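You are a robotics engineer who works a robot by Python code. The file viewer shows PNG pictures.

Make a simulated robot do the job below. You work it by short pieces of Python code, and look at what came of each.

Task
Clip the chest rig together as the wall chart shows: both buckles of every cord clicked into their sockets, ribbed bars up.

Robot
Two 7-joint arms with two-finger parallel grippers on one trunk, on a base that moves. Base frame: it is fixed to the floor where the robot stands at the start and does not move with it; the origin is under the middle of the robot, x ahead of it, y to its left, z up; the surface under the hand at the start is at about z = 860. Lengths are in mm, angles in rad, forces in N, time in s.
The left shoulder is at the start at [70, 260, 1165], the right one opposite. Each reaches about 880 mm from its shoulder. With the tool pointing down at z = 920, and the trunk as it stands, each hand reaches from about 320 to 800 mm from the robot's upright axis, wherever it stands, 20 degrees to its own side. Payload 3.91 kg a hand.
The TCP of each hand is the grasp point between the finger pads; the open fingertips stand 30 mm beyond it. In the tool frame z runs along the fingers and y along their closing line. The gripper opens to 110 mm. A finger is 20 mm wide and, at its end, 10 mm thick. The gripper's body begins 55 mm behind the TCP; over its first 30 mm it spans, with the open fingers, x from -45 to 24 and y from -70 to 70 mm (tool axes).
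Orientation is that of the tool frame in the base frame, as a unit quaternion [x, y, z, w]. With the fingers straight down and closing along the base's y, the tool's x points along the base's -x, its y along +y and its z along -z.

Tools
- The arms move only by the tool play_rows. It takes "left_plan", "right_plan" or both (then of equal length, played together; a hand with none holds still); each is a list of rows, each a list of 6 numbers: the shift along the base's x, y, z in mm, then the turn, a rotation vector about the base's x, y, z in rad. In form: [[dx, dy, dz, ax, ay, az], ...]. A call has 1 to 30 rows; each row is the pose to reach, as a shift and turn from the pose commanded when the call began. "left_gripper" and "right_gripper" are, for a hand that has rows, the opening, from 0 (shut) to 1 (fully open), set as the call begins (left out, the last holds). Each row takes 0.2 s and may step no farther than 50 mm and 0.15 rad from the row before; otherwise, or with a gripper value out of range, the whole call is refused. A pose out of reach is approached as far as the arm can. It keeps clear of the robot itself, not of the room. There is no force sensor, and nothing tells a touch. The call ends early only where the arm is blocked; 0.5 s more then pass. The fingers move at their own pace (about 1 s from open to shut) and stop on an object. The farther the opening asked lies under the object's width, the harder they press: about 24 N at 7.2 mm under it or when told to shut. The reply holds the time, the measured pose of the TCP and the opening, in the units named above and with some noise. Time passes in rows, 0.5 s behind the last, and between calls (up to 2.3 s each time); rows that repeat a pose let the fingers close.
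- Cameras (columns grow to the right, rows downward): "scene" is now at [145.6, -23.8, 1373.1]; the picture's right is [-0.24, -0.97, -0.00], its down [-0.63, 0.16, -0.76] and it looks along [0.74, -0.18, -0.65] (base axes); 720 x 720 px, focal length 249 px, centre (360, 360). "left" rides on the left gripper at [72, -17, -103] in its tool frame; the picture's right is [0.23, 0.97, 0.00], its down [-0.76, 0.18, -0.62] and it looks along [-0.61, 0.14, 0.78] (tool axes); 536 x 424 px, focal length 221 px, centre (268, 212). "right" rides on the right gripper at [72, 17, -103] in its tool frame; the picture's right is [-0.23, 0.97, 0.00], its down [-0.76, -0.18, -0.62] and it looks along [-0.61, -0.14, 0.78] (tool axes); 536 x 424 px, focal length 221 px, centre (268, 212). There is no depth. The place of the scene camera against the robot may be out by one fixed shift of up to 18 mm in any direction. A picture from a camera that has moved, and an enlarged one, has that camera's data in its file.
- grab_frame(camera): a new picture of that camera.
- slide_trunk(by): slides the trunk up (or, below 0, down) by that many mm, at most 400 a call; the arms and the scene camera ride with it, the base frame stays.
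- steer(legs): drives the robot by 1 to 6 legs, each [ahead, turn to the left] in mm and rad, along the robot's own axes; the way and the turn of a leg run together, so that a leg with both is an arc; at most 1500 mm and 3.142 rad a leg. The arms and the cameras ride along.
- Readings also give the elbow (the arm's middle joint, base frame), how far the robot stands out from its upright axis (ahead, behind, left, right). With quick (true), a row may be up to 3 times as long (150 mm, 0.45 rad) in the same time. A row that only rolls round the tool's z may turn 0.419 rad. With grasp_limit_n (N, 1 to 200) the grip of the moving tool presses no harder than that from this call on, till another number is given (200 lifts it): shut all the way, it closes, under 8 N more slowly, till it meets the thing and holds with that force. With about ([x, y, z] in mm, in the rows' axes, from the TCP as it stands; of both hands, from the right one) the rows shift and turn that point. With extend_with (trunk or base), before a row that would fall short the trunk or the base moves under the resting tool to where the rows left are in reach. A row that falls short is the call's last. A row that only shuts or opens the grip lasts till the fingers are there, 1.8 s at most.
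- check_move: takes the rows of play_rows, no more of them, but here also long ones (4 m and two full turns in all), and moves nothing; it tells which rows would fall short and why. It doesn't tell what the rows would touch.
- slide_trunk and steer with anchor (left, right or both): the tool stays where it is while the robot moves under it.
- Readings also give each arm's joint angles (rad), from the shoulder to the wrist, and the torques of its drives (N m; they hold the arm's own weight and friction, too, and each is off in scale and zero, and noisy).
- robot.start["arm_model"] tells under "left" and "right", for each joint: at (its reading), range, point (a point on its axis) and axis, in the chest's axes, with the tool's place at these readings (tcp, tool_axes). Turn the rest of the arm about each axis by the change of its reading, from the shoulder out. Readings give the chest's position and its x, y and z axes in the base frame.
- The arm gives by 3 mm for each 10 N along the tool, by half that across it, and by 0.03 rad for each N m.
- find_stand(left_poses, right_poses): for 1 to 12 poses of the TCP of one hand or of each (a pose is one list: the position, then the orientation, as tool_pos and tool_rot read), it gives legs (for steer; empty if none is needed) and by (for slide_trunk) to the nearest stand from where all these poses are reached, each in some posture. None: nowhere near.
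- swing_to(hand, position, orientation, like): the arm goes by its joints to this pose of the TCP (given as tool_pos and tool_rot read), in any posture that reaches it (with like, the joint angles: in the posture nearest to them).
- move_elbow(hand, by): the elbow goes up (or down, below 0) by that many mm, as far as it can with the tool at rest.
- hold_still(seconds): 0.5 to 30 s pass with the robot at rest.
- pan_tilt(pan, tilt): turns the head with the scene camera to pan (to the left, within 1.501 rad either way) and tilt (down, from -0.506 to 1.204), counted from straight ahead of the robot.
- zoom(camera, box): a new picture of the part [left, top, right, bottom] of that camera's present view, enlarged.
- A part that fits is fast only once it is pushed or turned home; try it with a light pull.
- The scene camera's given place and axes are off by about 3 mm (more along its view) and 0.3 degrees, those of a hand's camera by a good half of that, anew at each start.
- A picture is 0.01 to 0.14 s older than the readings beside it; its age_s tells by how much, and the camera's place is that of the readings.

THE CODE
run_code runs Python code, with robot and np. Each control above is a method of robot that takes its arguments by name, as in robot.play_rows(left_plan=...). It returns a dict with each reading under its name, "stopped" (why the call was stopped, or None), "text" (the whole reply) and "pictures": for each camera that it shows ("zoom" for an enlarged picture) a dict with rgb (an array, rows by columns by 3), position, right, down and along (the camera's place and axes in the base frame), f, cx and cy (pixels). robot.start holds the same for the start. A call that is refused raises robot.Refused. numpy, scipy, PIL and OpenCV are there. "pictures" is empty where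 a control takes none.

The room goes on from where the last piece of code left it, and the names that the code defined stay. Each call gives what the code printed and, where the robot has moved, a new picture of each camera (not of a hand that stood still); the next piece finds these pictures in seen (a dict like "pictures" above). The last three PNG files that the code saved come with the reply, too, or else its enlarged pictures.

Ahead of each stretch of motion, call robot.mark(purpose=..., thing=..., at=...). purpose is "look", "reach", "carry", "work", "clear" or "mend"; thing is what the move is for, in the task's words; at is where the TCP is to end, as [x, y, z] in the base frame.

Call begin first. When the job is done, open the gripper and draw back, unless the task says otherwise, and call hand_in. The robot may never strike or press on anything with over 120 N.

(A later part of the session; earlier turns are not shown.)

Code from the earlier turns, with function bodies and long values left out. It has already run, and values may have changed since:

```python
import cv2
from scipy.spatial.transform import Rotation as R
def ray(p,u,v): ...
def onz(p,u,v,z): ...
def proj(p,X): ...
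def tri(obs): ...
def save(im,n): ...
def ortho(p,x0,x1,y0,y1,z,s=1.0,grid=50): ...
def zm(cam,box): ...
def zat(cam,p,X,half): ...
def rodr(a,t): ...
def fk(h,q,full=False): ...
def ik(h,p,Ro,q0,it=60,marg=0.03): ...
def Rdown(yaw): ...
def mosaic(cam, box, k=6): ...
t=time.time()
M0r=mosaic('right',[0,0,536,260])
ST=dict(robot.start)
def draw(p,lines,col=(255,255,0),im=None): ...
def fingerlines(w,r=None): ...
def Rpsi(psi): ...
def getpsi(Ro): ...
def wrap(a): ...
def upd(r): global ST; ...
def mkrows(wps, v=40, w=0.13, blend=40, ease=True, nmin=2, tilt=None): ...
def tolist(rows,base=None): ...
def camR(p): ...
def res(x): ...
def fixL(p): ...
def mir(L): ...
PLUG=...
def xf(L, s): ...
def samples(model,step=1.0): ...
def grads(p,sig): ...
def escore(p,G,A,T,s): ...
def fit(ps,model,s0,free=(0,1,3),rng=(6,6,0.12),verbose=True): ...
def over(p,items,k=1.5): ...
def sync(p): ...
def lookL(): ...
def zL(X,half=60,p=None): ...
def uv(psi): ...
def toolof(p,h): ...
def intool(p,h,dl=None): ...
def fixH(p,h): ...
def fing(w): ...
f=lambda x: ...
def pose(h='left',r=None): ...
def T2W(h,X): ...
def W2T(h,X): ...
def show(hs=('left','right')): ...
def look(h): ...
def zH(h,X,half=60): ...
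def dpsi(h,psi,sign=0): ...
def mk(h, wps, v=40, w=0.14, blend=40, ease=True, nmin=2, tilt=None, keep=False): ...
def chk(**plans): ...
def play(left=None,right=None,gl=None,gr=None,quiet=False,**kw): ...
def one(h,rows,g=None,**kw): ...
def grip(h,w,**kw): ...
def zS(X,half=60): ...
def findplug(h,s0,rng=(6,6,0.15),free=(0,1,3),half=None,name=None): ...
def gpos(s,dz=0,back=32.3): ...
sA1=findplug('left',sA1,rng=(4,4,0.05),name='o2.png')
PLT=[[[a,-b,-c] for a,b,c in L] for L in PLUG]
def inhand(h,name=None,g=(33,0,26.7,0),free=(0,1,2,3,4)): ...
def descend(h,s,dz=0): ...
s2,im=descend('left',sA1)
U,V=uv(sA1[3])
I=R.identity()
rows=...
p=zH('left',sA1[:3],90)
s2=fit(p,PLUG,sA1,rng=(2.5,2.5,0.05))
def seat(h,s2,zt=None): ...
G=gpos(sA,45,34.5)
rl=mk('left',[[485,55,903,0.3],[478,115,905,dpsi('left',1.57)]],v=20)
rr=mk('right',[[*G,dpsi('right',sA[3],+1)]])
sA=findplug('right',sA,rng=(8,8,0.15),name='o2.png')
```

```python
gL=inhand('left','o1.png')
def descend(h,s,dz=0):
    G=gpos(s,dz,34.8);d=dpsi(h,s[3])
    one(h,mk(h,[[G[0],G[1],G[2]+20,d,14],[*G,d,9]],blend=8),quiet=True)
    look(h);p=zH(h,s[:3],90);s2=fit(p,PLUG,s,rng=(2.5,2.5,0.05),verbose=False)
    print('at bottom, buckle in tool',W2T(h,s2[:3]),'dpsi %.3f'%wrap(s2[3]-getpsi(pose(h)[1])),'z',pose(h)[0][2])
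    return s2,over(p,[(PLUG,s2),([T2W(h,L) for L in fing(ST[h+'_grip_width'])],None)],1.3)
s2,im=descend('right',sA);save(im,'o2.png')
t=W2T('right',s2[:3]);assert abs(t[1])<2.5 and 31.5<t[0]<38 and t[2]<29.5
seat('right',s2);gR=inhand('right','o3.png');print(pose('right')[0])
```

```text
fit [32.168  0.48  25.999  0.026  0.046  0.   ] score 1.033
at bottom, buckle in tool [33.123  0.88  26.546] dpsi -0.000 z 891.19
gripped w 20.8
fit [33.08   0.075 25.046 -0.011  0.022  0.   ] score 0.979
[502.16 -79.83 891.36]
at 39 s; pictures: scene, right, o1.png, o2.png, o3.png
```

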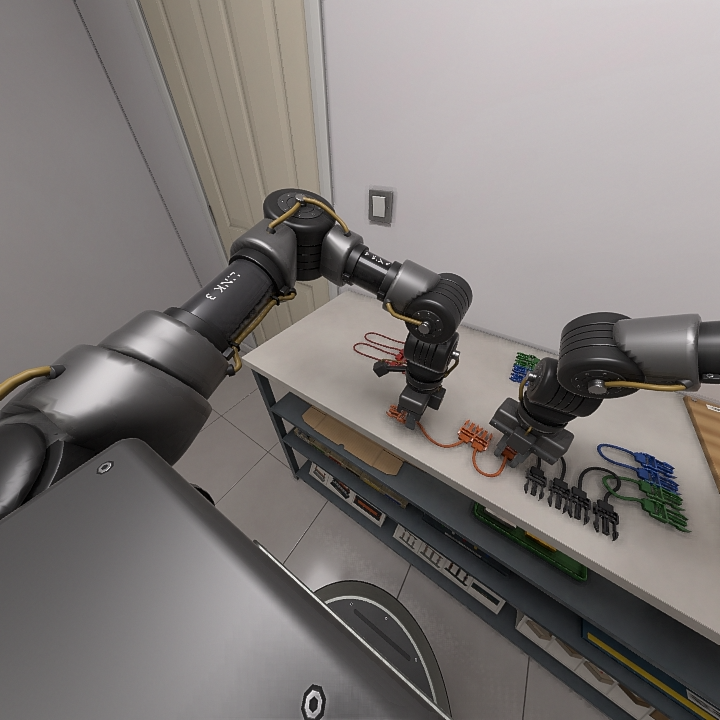

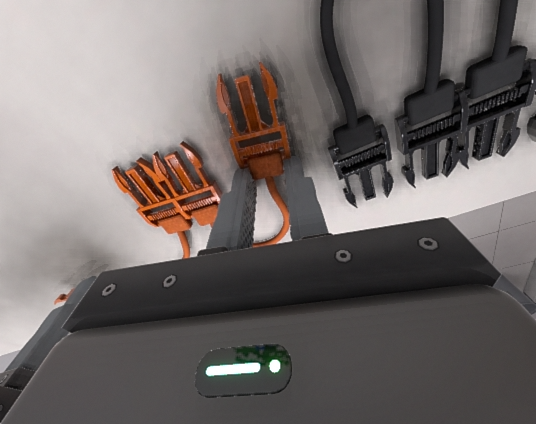

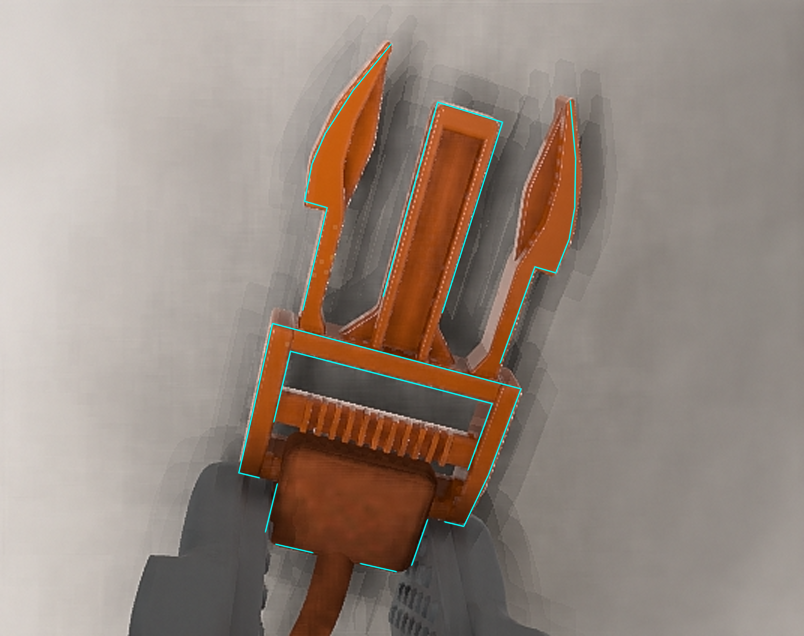

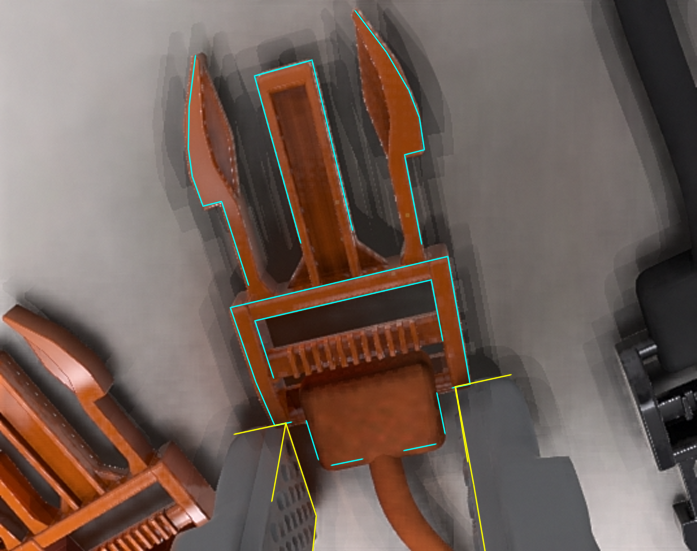

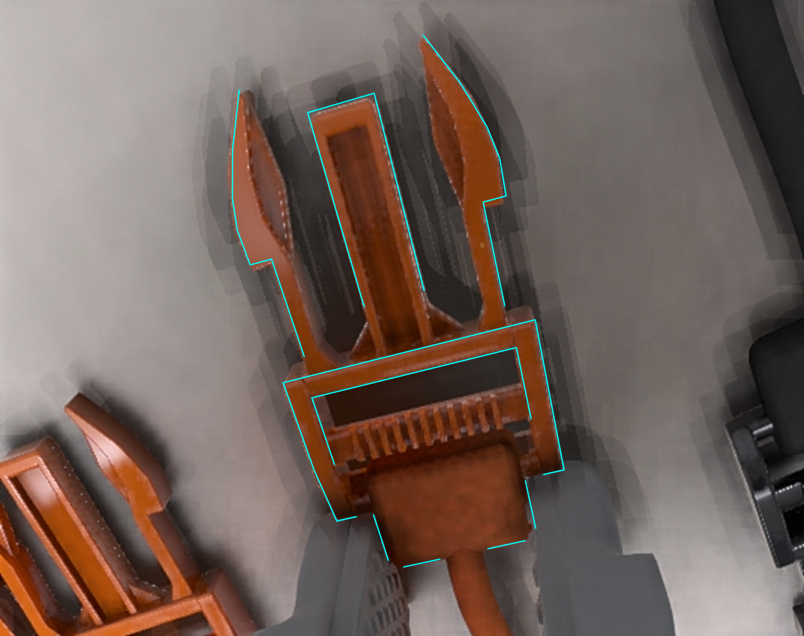

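```python
robot.mark(purpose='work',thing='pull the two clinging orange cords apart',at=[490,240,915])
look('left');look('right')
rl=mk('left',[[490,215,915,dpsi('left',np.pi/2)]],v=14)
rr=mk('right',[[500,-76,908,-0.25],[490,-75,915,dpsi('right',-np.pi/2)]],v=14)
if chk(left=rl,right=rr): play(rl,rr)
save(zS([490,70,885],70)['rgb'],'o1.png')
```

```text
left 10 every row is in reach
right 12 every row is in reach
t 41.6
L [489.9 212.2 914.8] psi 1.574 tilt [0.008 0.003] w 20.8 q [ 1.86  0.51 -1.98  1.94 -1.24  0.15  1.41] tq [24.   0.1  4.9 -3.5 -0.6 -0.3 -0.1] elb [ 403.  421. 1252.]
R [490.6 -76.7 916.3] psi -1.571 tilt [0.001 0.001] w 20.8 q [ 1.89  0.15 -2.01  1.8  -1.12  0.22  1.63] tq [20.7  1.5  7.1 -0.5 -0.4  0.  -0. ] elb [ 431. -289. 1273.]
at 42 s; pictures: scene, right, left, o1.png
```

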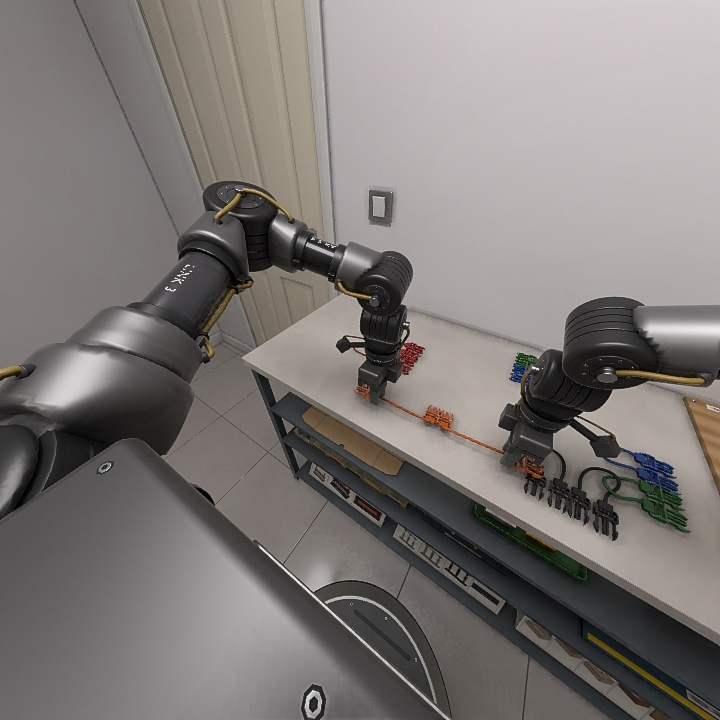

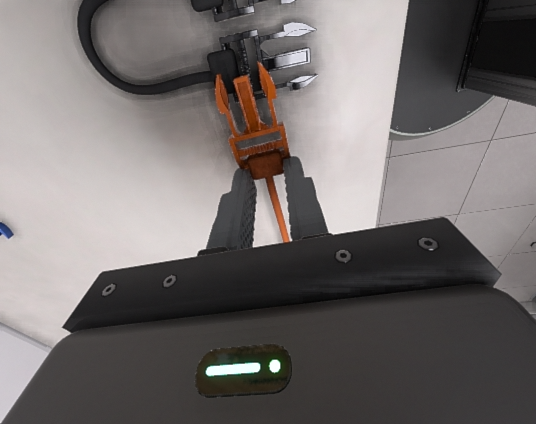

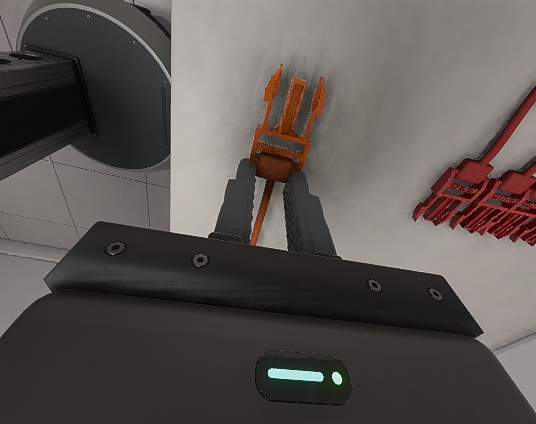

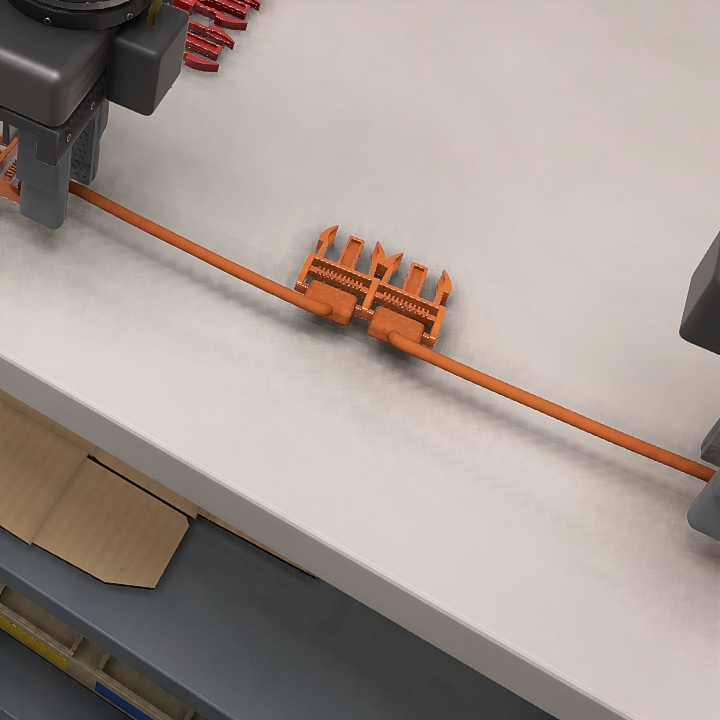

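```python
def force(h,t0):
    q=np.array(ST[h+'_joint angles']);p,Ro,P,A=fk(h,q,True);J=np.cross(A,p+Ro@[0,0,27]-P)/1000
    dt=np.array(ST[h+'_joint torques'])-t0
    F=np.linalg.lstsq(J[:6],dt[:6],rcond=None)[0]
    return np.array(ST['chest axes']).T@F
T0={h:np.array(ST[h+'_joint torques']) for h in('left','right')}
I=R.identity();ims=[]
for k in range(2):
    play([(np.array([0,2.,0]),I)],[(np.array([0,-2.,0]),I)])
    print(force('left',T0['left']),force('right',T0['right']))
    ims.append(zS([500,70,885],30)['rgb'])
save(np.hstack(ims),'o1.png')
```

```text
t 42.1
L [489.1 214.2 916.3] psi 1.574 tilt [0.007 0.001] w 20.8 q [ 1.86  0.51 -1.98  1.94 -1.24  0.15  1.4 ] tq [24.2  1.2  4.4 -3.7 -1.1 -0.4 -0.2] elb [ 404.  420. 1254.]
R [491.5 -77.2 915.6] psi -1.571 tilt [-0.001 -0.001] w 20.8 q [ 1.9   0.16 -2.01  1.8  -1.12  0.22  1.62] tq [21.2  1.8  6.  -1.2 -0.8  0.2 -0.1] elb [ 434. -293. 1273.]
[0.203 2.361 0.43 ] [ 1.345 -1.572 -0.262]
t 43.2
L [489.4 215.5 916.8] psi 1.574 tilt [0.01  0.001] w 20.8 q [ 1.87  0.52 -1.98  1.94 -1.24  0.16  1.4 ] tq [23.9  1.2  4.5 -3.6 -1.  -0.3 -0.2] elb [ 400.  425. 1256.]
R [489.9 -80.1 915.3] psi -1.571 tilt [-0.001  0.001] w 20.8 q [ 1.89  0.16 -2.01  1.81 -1.12  0.22  1.62] tq [20.3  0.8  5.8 -1.5 -0.7  0.1 -0. ] elb [ 431. -293. 1276.]
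[-0.058  2.028  0.059] [ 2.119 -0.103 -3.221]
at 44 s; pictures: scene, right, left, o1.png
```

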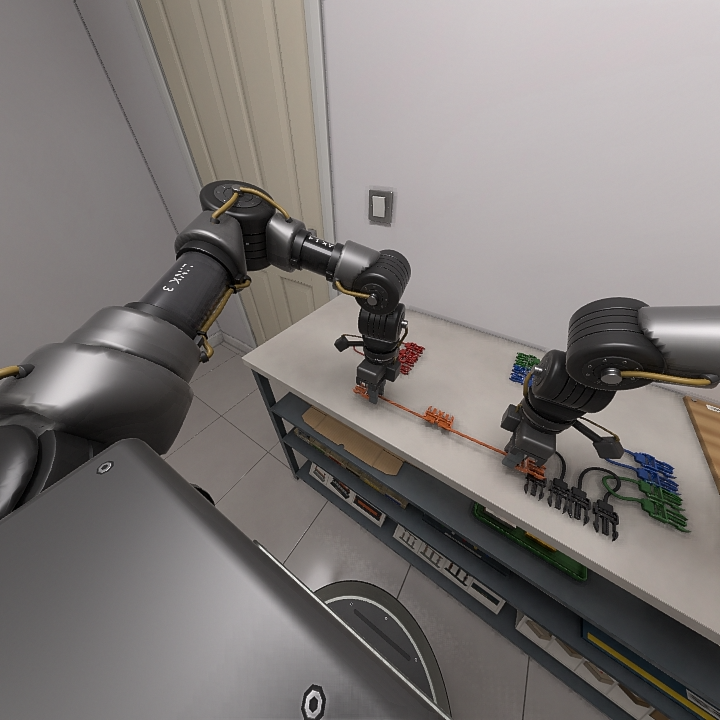

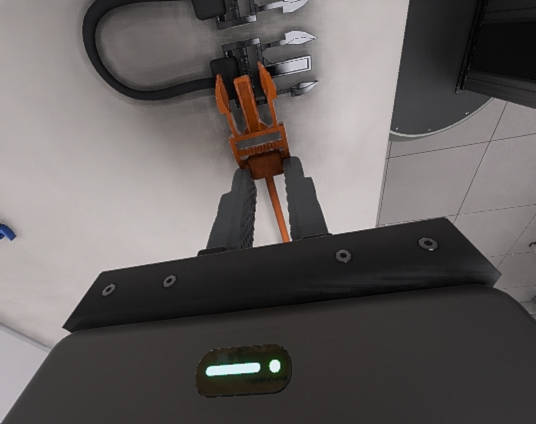

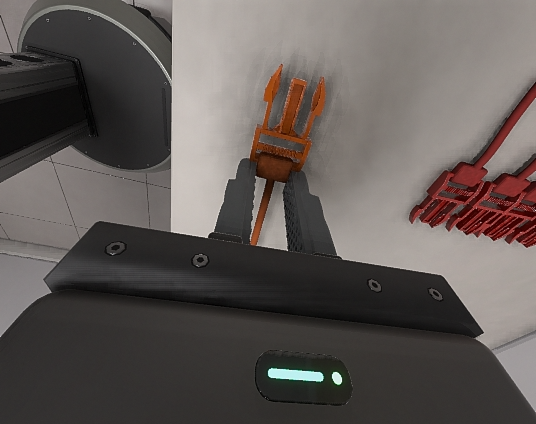

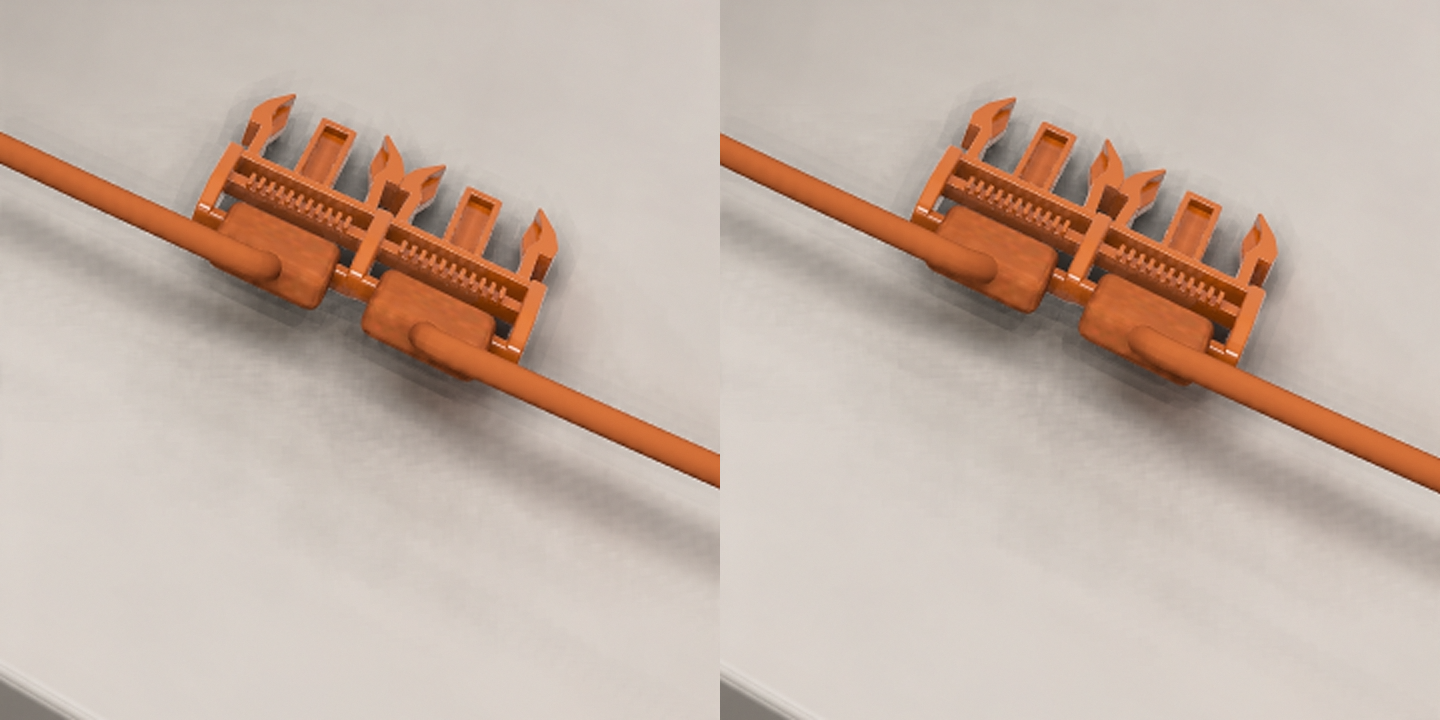

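```python
ims=[]
for k in range(4):
    play([(np.array([0,3.,0]),I)],[(np.array([0,-3.,0]),I)],quiet=True)
    fl,fr=force('left',T0['left']),force('right',T0['right'])
    print(pose('left')[0][1]-pose('right')[0][1],fl,fr)
    ims.append(cv2.resize(zS([500,70,885],30)['rgb'],(480,480)))
    if (fl[1]-fr[1])/2>20 or (k>0 and (fl[1]-fr[1])/2<last-2.5):break
    last=(fl[1]-fr[1])/2
save(np.hstack(ims),'o1.png')
```

```text
300.0 [ 0.9    3.12  -0.528] [ 0.956 -2.759 -0.772]
305.5 [-0.737  5.607  0.557] [ 1.207 -5.332 -2.05 ]
307.9 [-0.207  9.023 -0.602] [ 1.004 -8.445 -0.36 ]
313.3 [-0.924 12.5    0.664] [ -0.221 -12.829   1.391]
at 46 s; pictures: scene, right, left, o1.png
```

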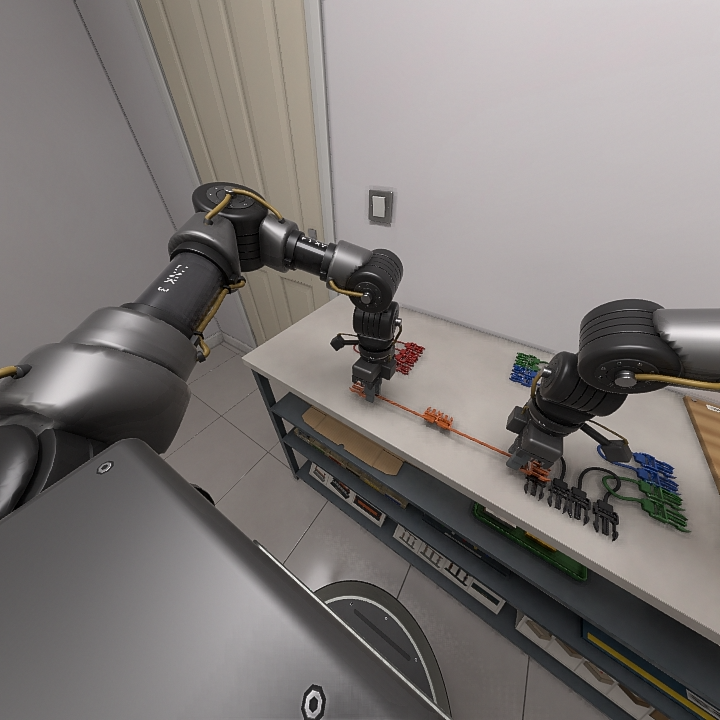

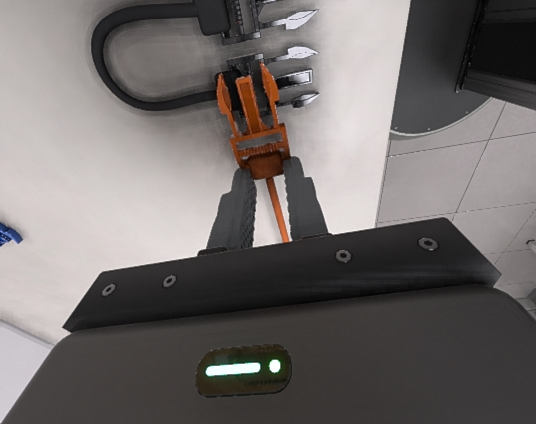

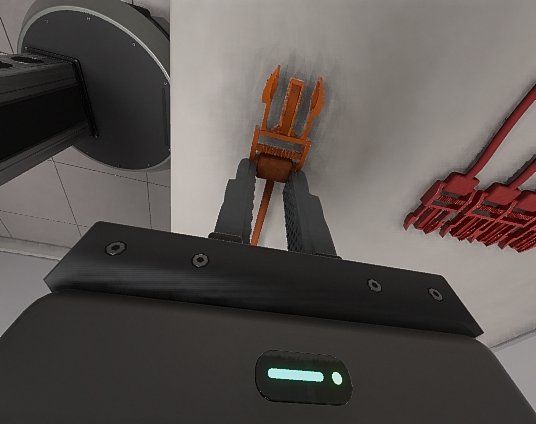

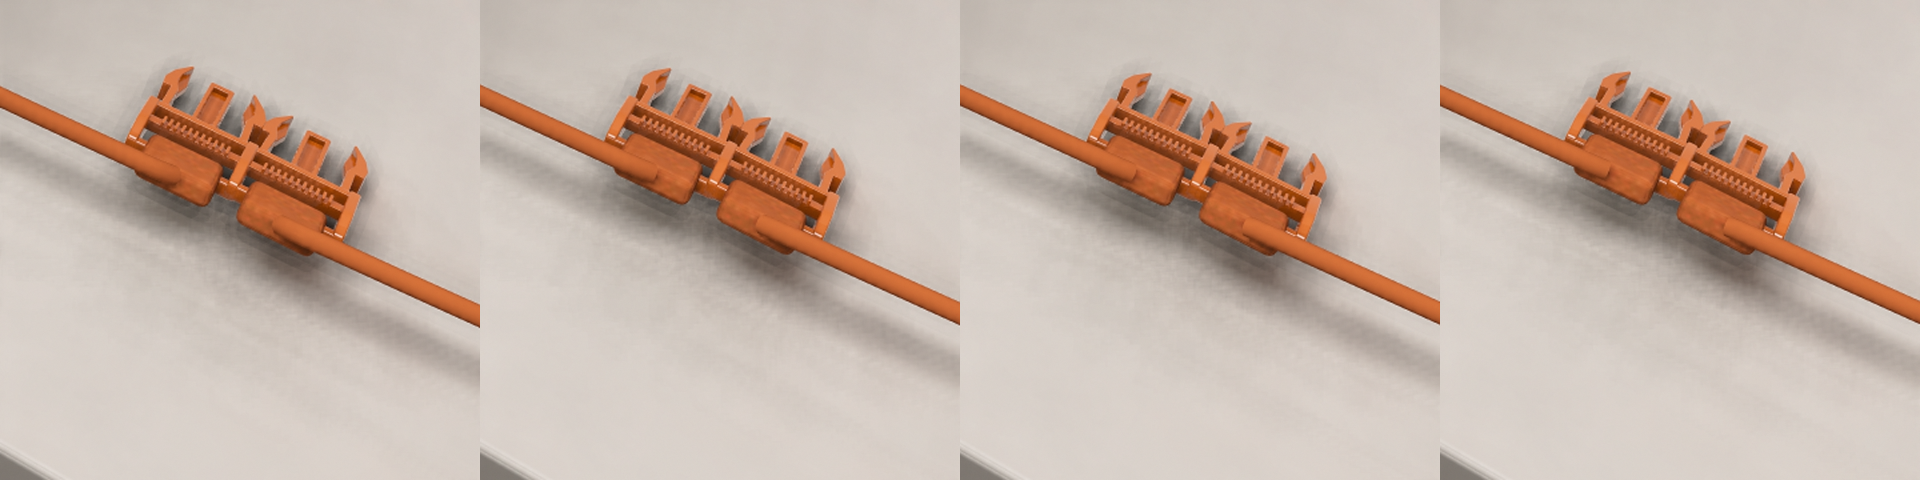

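```python
n=8;s=(1-np.cos(np.pi*np.arange(1,n+1)/n))/2
rl=[(np.array([0,0,200.*a]),I) for a in s];rr=[(np.array([0,0,200.*a]),I) for a in s]
if chk(left=rl,right=rr): play(rl,rr)
T1={h:np.array(ST[h+'_joint torques']) for h in('left','right')}
ims=[]
for k in range(2):
    play([(np.array([0,2.5,0]),I),(np.array([0,5.,0]),I)],[(np.array([0,-2.5,0]),I),(np.array([0,-5.,0]),I)],quiet=True)
    fl,fr=force('left',T1['left']),force('right',T1['right'])
    print(pose('left')[0][1]-pose('right')[0][1],fl,fr)
    ims.append(zS([490,70,1090],30)['rgb'])
    if (fl[1]-fr[1])/2<0:break
save(np.hstack(ims),'o1.png')
```

```text
left 8 every row is in reach
right 8 every row is in reach
t 48.5
L [ 490.5  225.6 1118.8] psi 1.574 tilt [ 0.001 -0.018] w 20.8 q [ 2.38  0.48 -2.1   1.86 -1.25  0.65  1.3 ] tq [20.8  2.  -0.9 -6.  -4.2 -1.1 -0.2] elb [ 321.  410. 1407.]
R [ 492.   -90.4 1114.9] psi -1.565 tilt [ 0.001 -0.016] w 20.8 q [ 2.3   0.19 -1.95  1.72 -1.22  0.67  1.51] tq [18.8  5.4  1.1 -2.2 -4.  -0.2 -0. ] elb [ 359. -307. 1406.]
335.0 [  0.36  -15.553   1.318] [ 0.958 16.124 -0.777]
at 52 s; pictures: scene, right, left, o1.png
```

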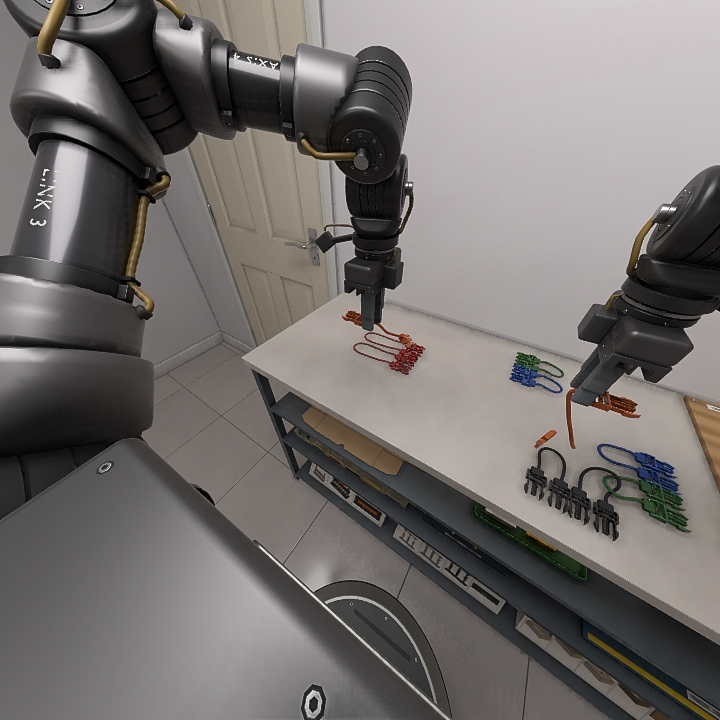

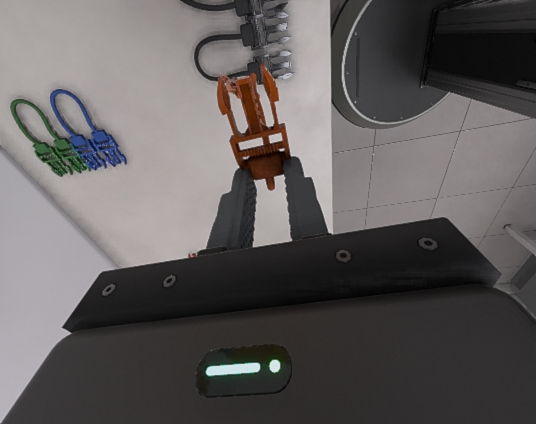

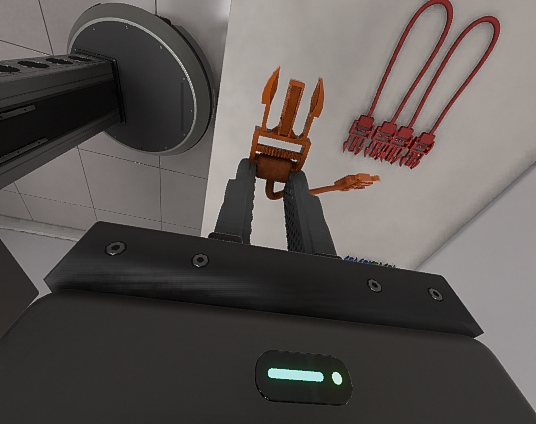

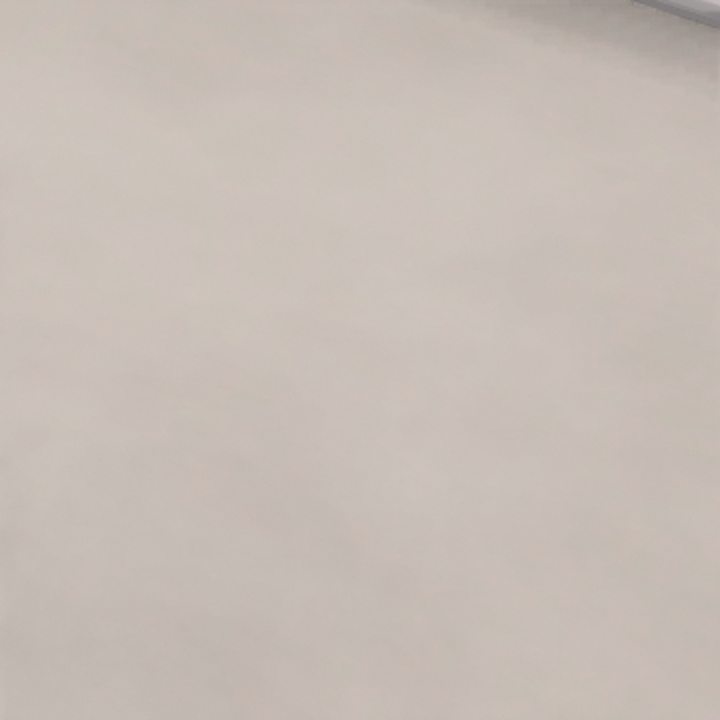

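```python
a=zm('scene',[510,370,650,510]);print(a['age_s'])
upd(robot.hold_still(seconds=3))
b=zm('scene',[510,370,650,510]);c=zm('scene',[310,290,450,430])
save(np.hstack([a['rgb'],b['rgb'],c['rgb']]),'o1.png')
```

```text
0.052
at 61 s; pictures: scene
```

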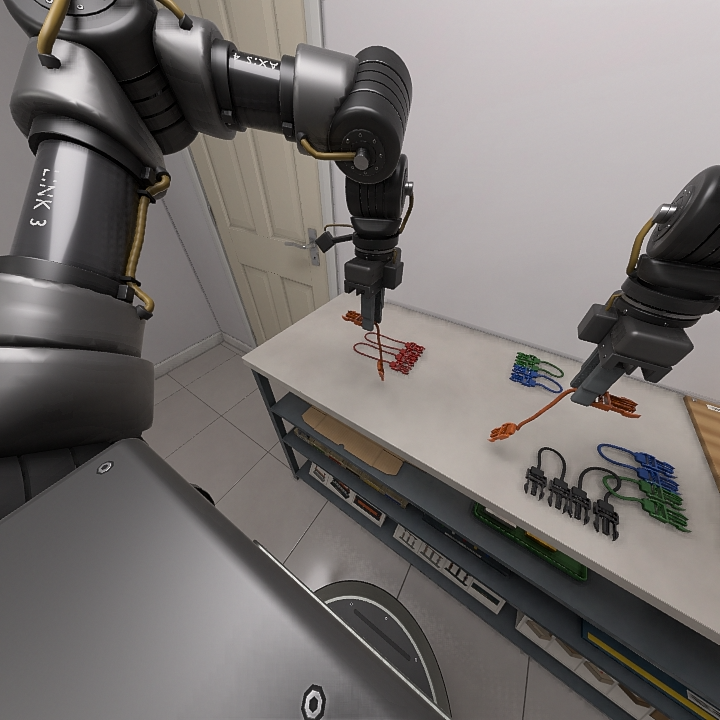

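```python
ims=[]
for k in range(3):
    g=robot.grab_frame(camera='scene');ims.append(g['pictures']['scene']['rgb'][280:500,320:650]);print(g.get('clock'),g['text'][:80])
save(cv2.resize(np.hstack(ims),None,fx=1.5,fy=1.5,interpolation=cv2.INTER_CUBIC),'o1.png')
save(cv2.resize(np.hstack([a['rgb'],b['rgb'],c['rgb']]),None,fx=.7,fy=.7),'o2.png')
```

```text
None taken
None taken
None taken
at 66 s; pictures: o1.png, o2.png
```

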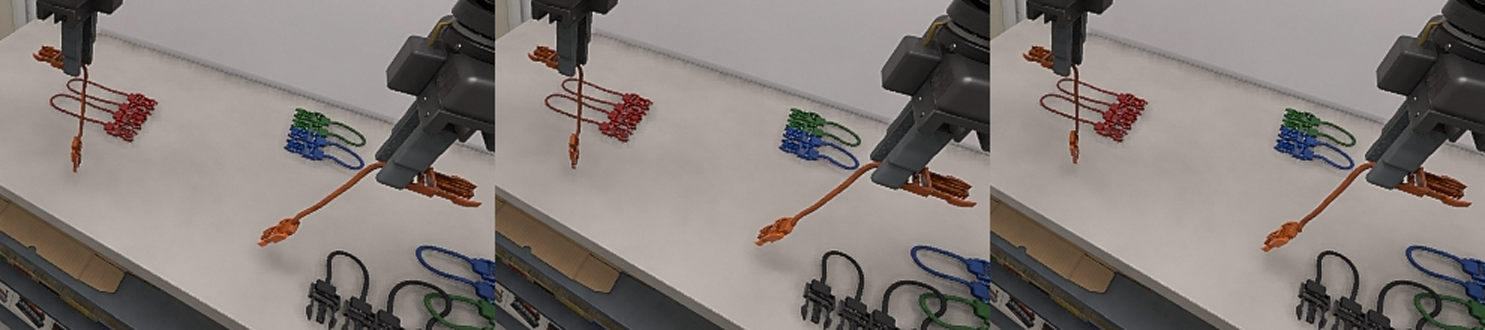

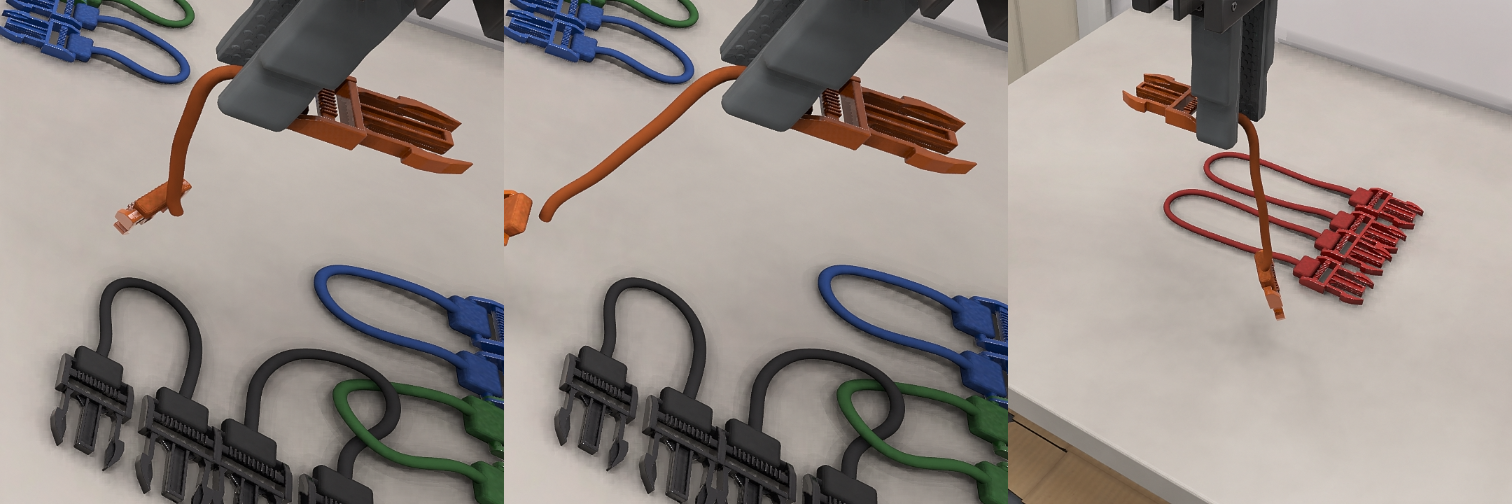

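```python
robot.mark(purpose='carry',thing='both orange cords to the board',at=[540,-250,1170])
look('left');look('right')
play(mk('left',[[470,200,1170,0]],v=20),mk('right',[[470,-95,1170,0]],v=20),quiet=True)
upd(robot.pan_tilt(pan=-0.35,tilt=0.75))
r=upd(robot.steer(legs=[[0,-1.445],[472,0],[0,1.40]]))
print(r['text'])
```

```text
clock: 90.5
left_tool_pos: [532.0, -326.3, 1169.3]
left_tool_rot: [0.741, 0.672, 0.002, -0.001]
left_grip_width: 20.8
left_joint angles: [2.513, 0.398, -2.101, 1.852, -1.239, 0.787, 1.354]
left_joint torques: [19.91, -0.69, 3.08, -7.1, -0.4, -0.33, -0.09]
left_elbow: [376.0, -125.2, 1446.4]
right_tool_pos: [503.8, -616.8, 1171.7]
right_tool_rot: [-0.67, 0.743, 0.001, 0.0]
right_grip_width: 20.8
right_joint angles: [2.442, 0.188, -1.967, 1.726, -1.229, 0.81, 1.504]
right_joint torques: [17.08, 2.34, 5.41, -4.34, -0.08, 0.09, -0.04]
right_elbow: [333.8, -810.2, 1444.0]
trunk travel left (down, up): [-675.0, 265.0]
robot x, y, heading: [41.8, -476.2, -0.1]
stands out: [526.0, 284.0, 456.0, 369.0]
chest position: [46.4, -474.6, 1166.0]
chest axes: [[0.9946, -0.1033, -0.0003], [0.1033, 0.9946, 0.0003], [0.0002, -0.0004, 1.0]]
head pan, tilt: [-0.351, 0.75]
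at 91 s; pictures: scene, right, left
```

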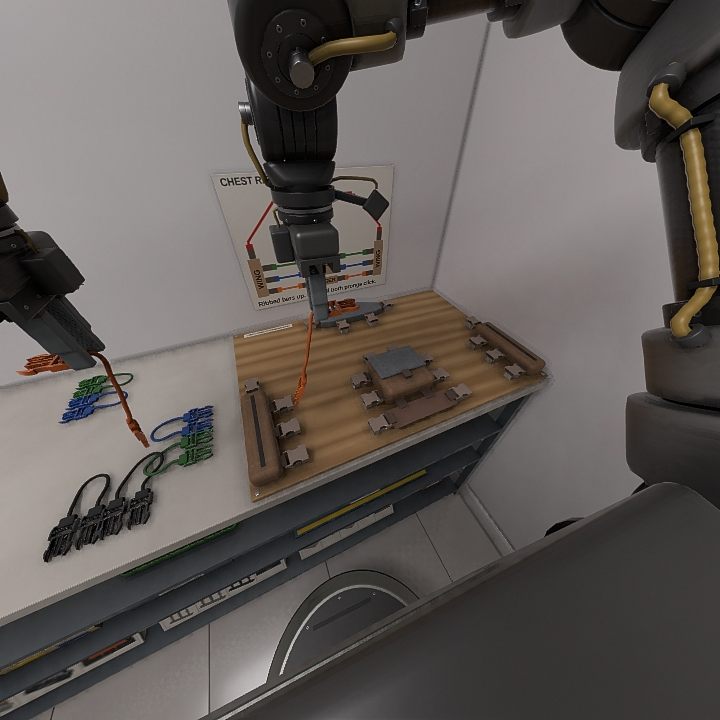

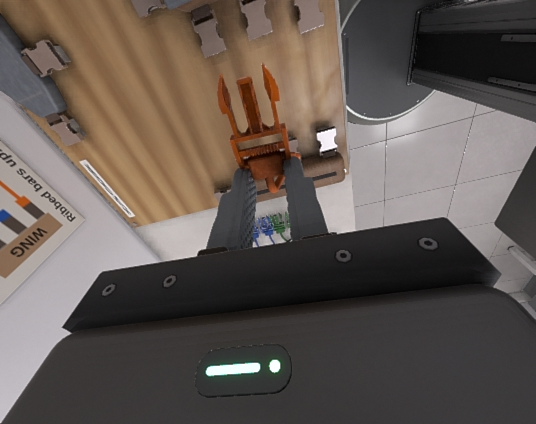

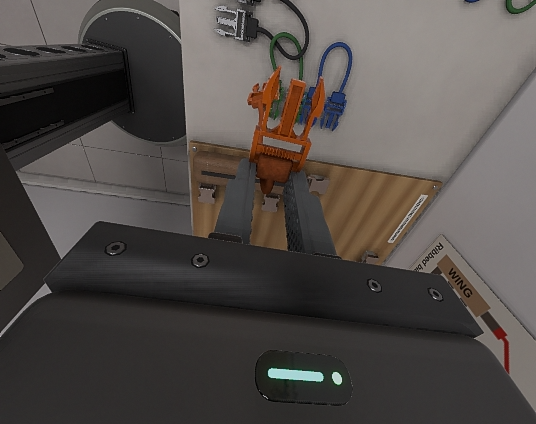

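```python
c=zm('scene',[205,150,405,320]);save(c['rgb'],'o1.png')
M1s=mosaic('scene',[228,285,570,505]);ST2=dict(ST)
save(cv2.resize(M1s['rgb'],None,fx=.8,fy=.8,interpolation=cv2.INTER_AREA),'o2.png')
def fixS(p,sh=(0,0,-17.)):
    q=dict(p);q['pos0']=np.array(p.get('pos0',p['position']));q['position']=q['pos0']+np.array(sh);return q
save(ortho(fixS(M1s),330,960,-1260,-400,890,1.7,50),'o3.png')
```

```text
at 100 s; pictures: o1.png, o2.png, o3.png
```

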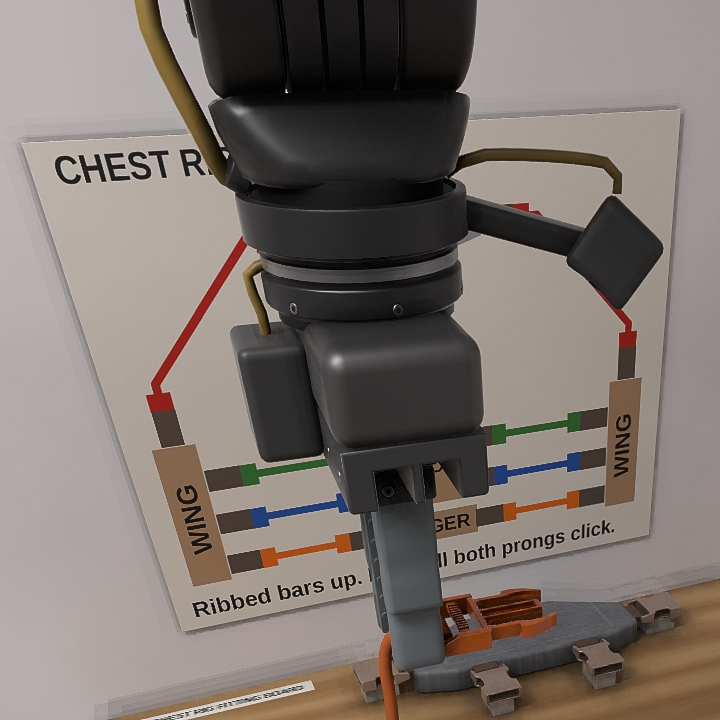

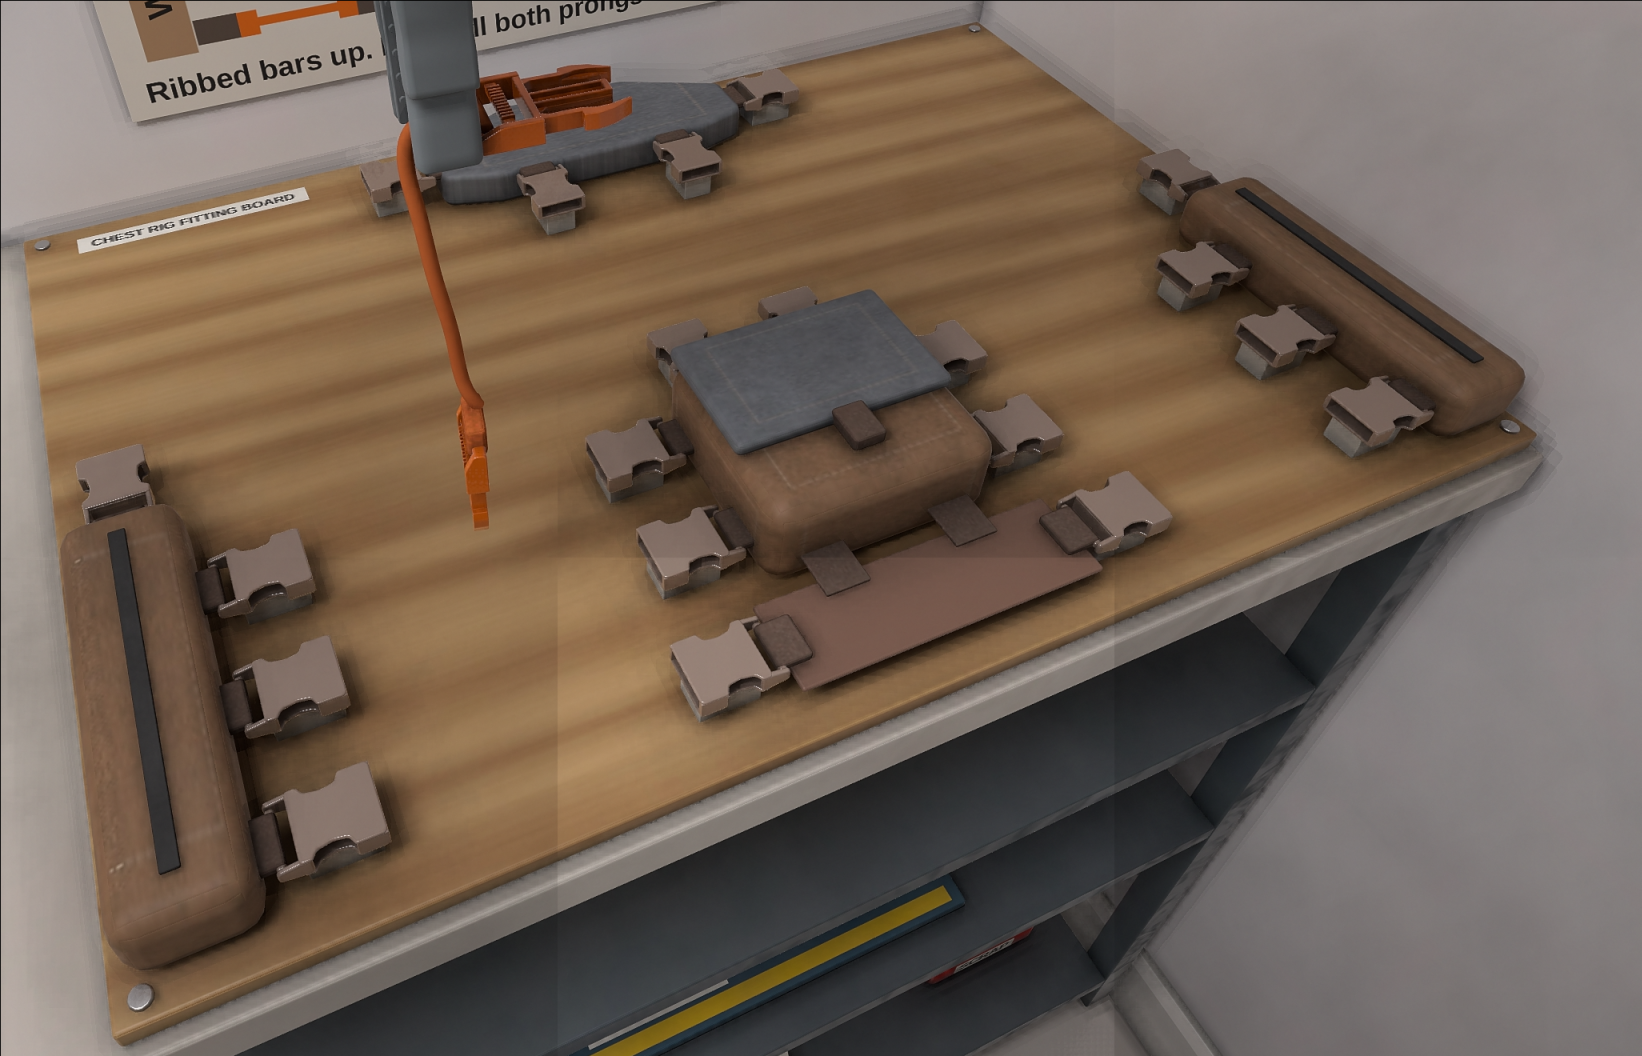

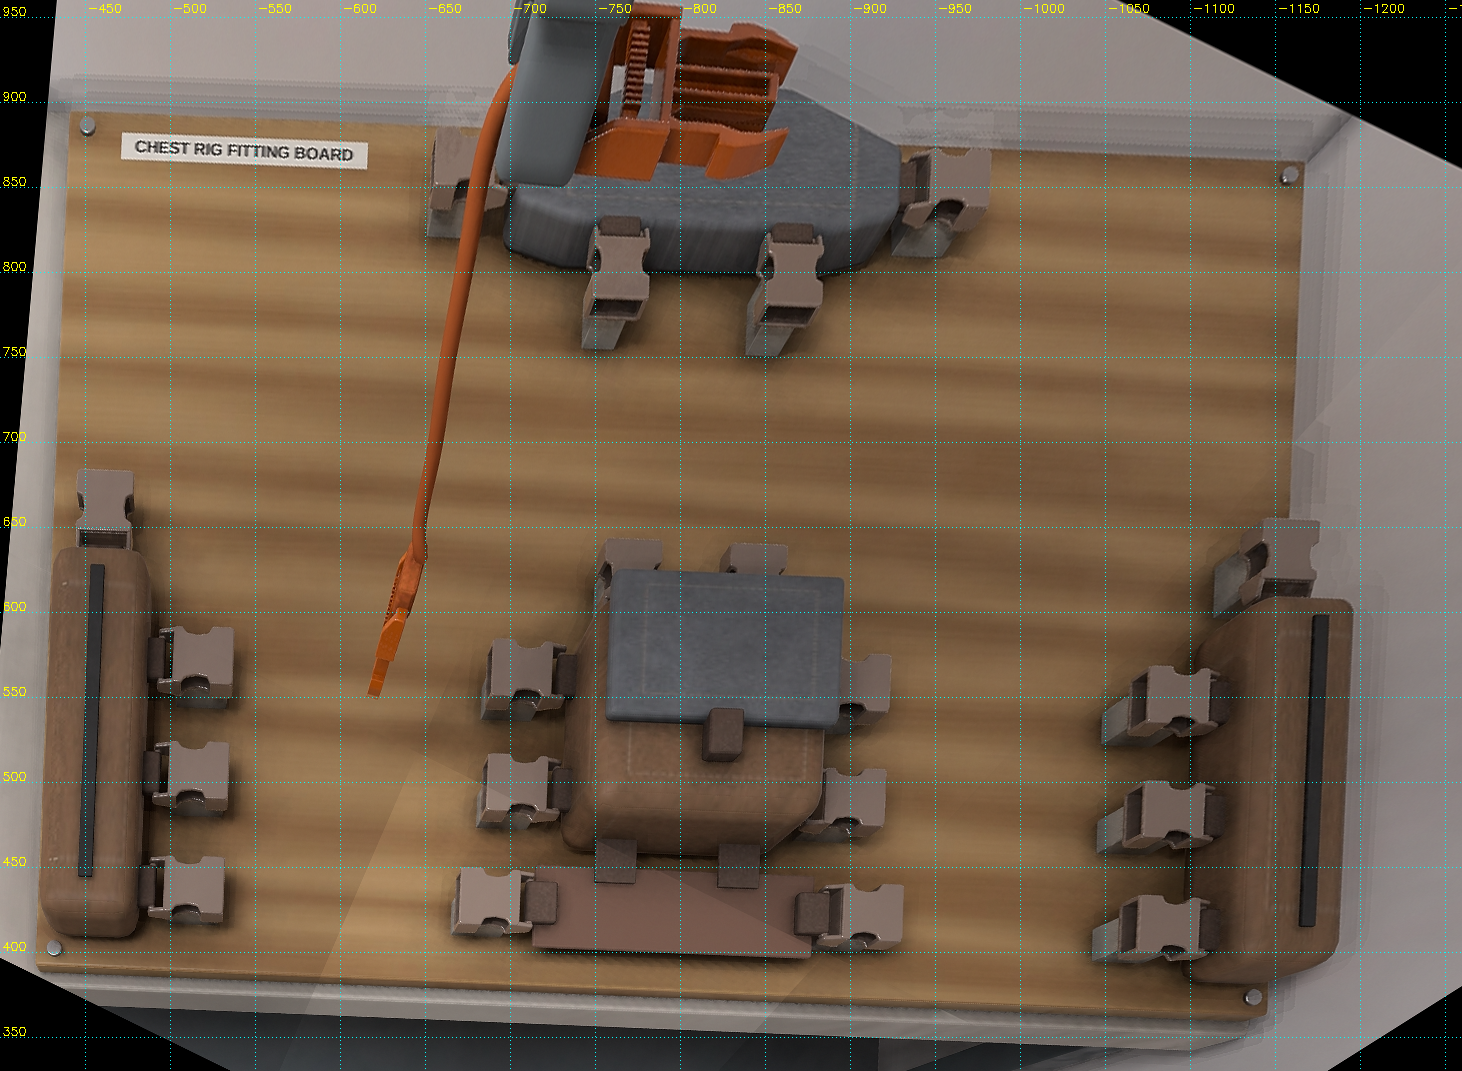

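```python
look('left');look('right')
k1=zH('right',[425,-690,898],45);k2=zH('right',[490,-700,898],45);k3=zH('left',[437,-515,898],45)
k4=fixS(zS([423,-690,915],30))
save(np.hstack([ortho(k,395,455,-735,-655,898,8,10) for k in (k1,k4)]),'o1.png')
save(np.hstack([ortho(k,405,465,-555,-475,898,7,10) for k in (fixH(M0r,'right'),k3,fixS(M1s))]),'o2.png')
k5=zm('scene',[490,350,535,395]);save(k5['rgb'],'o3.png')
print(k1['position'],k3['position'],k4['position'])
```

```text
[ 479.757 -686.286 1273.195] [ 521.65  -251.958 1272.168] [ 181.6 -521.6 1352.1]
at 107 s; pictures: o1.png, o2.png, o3.png
```

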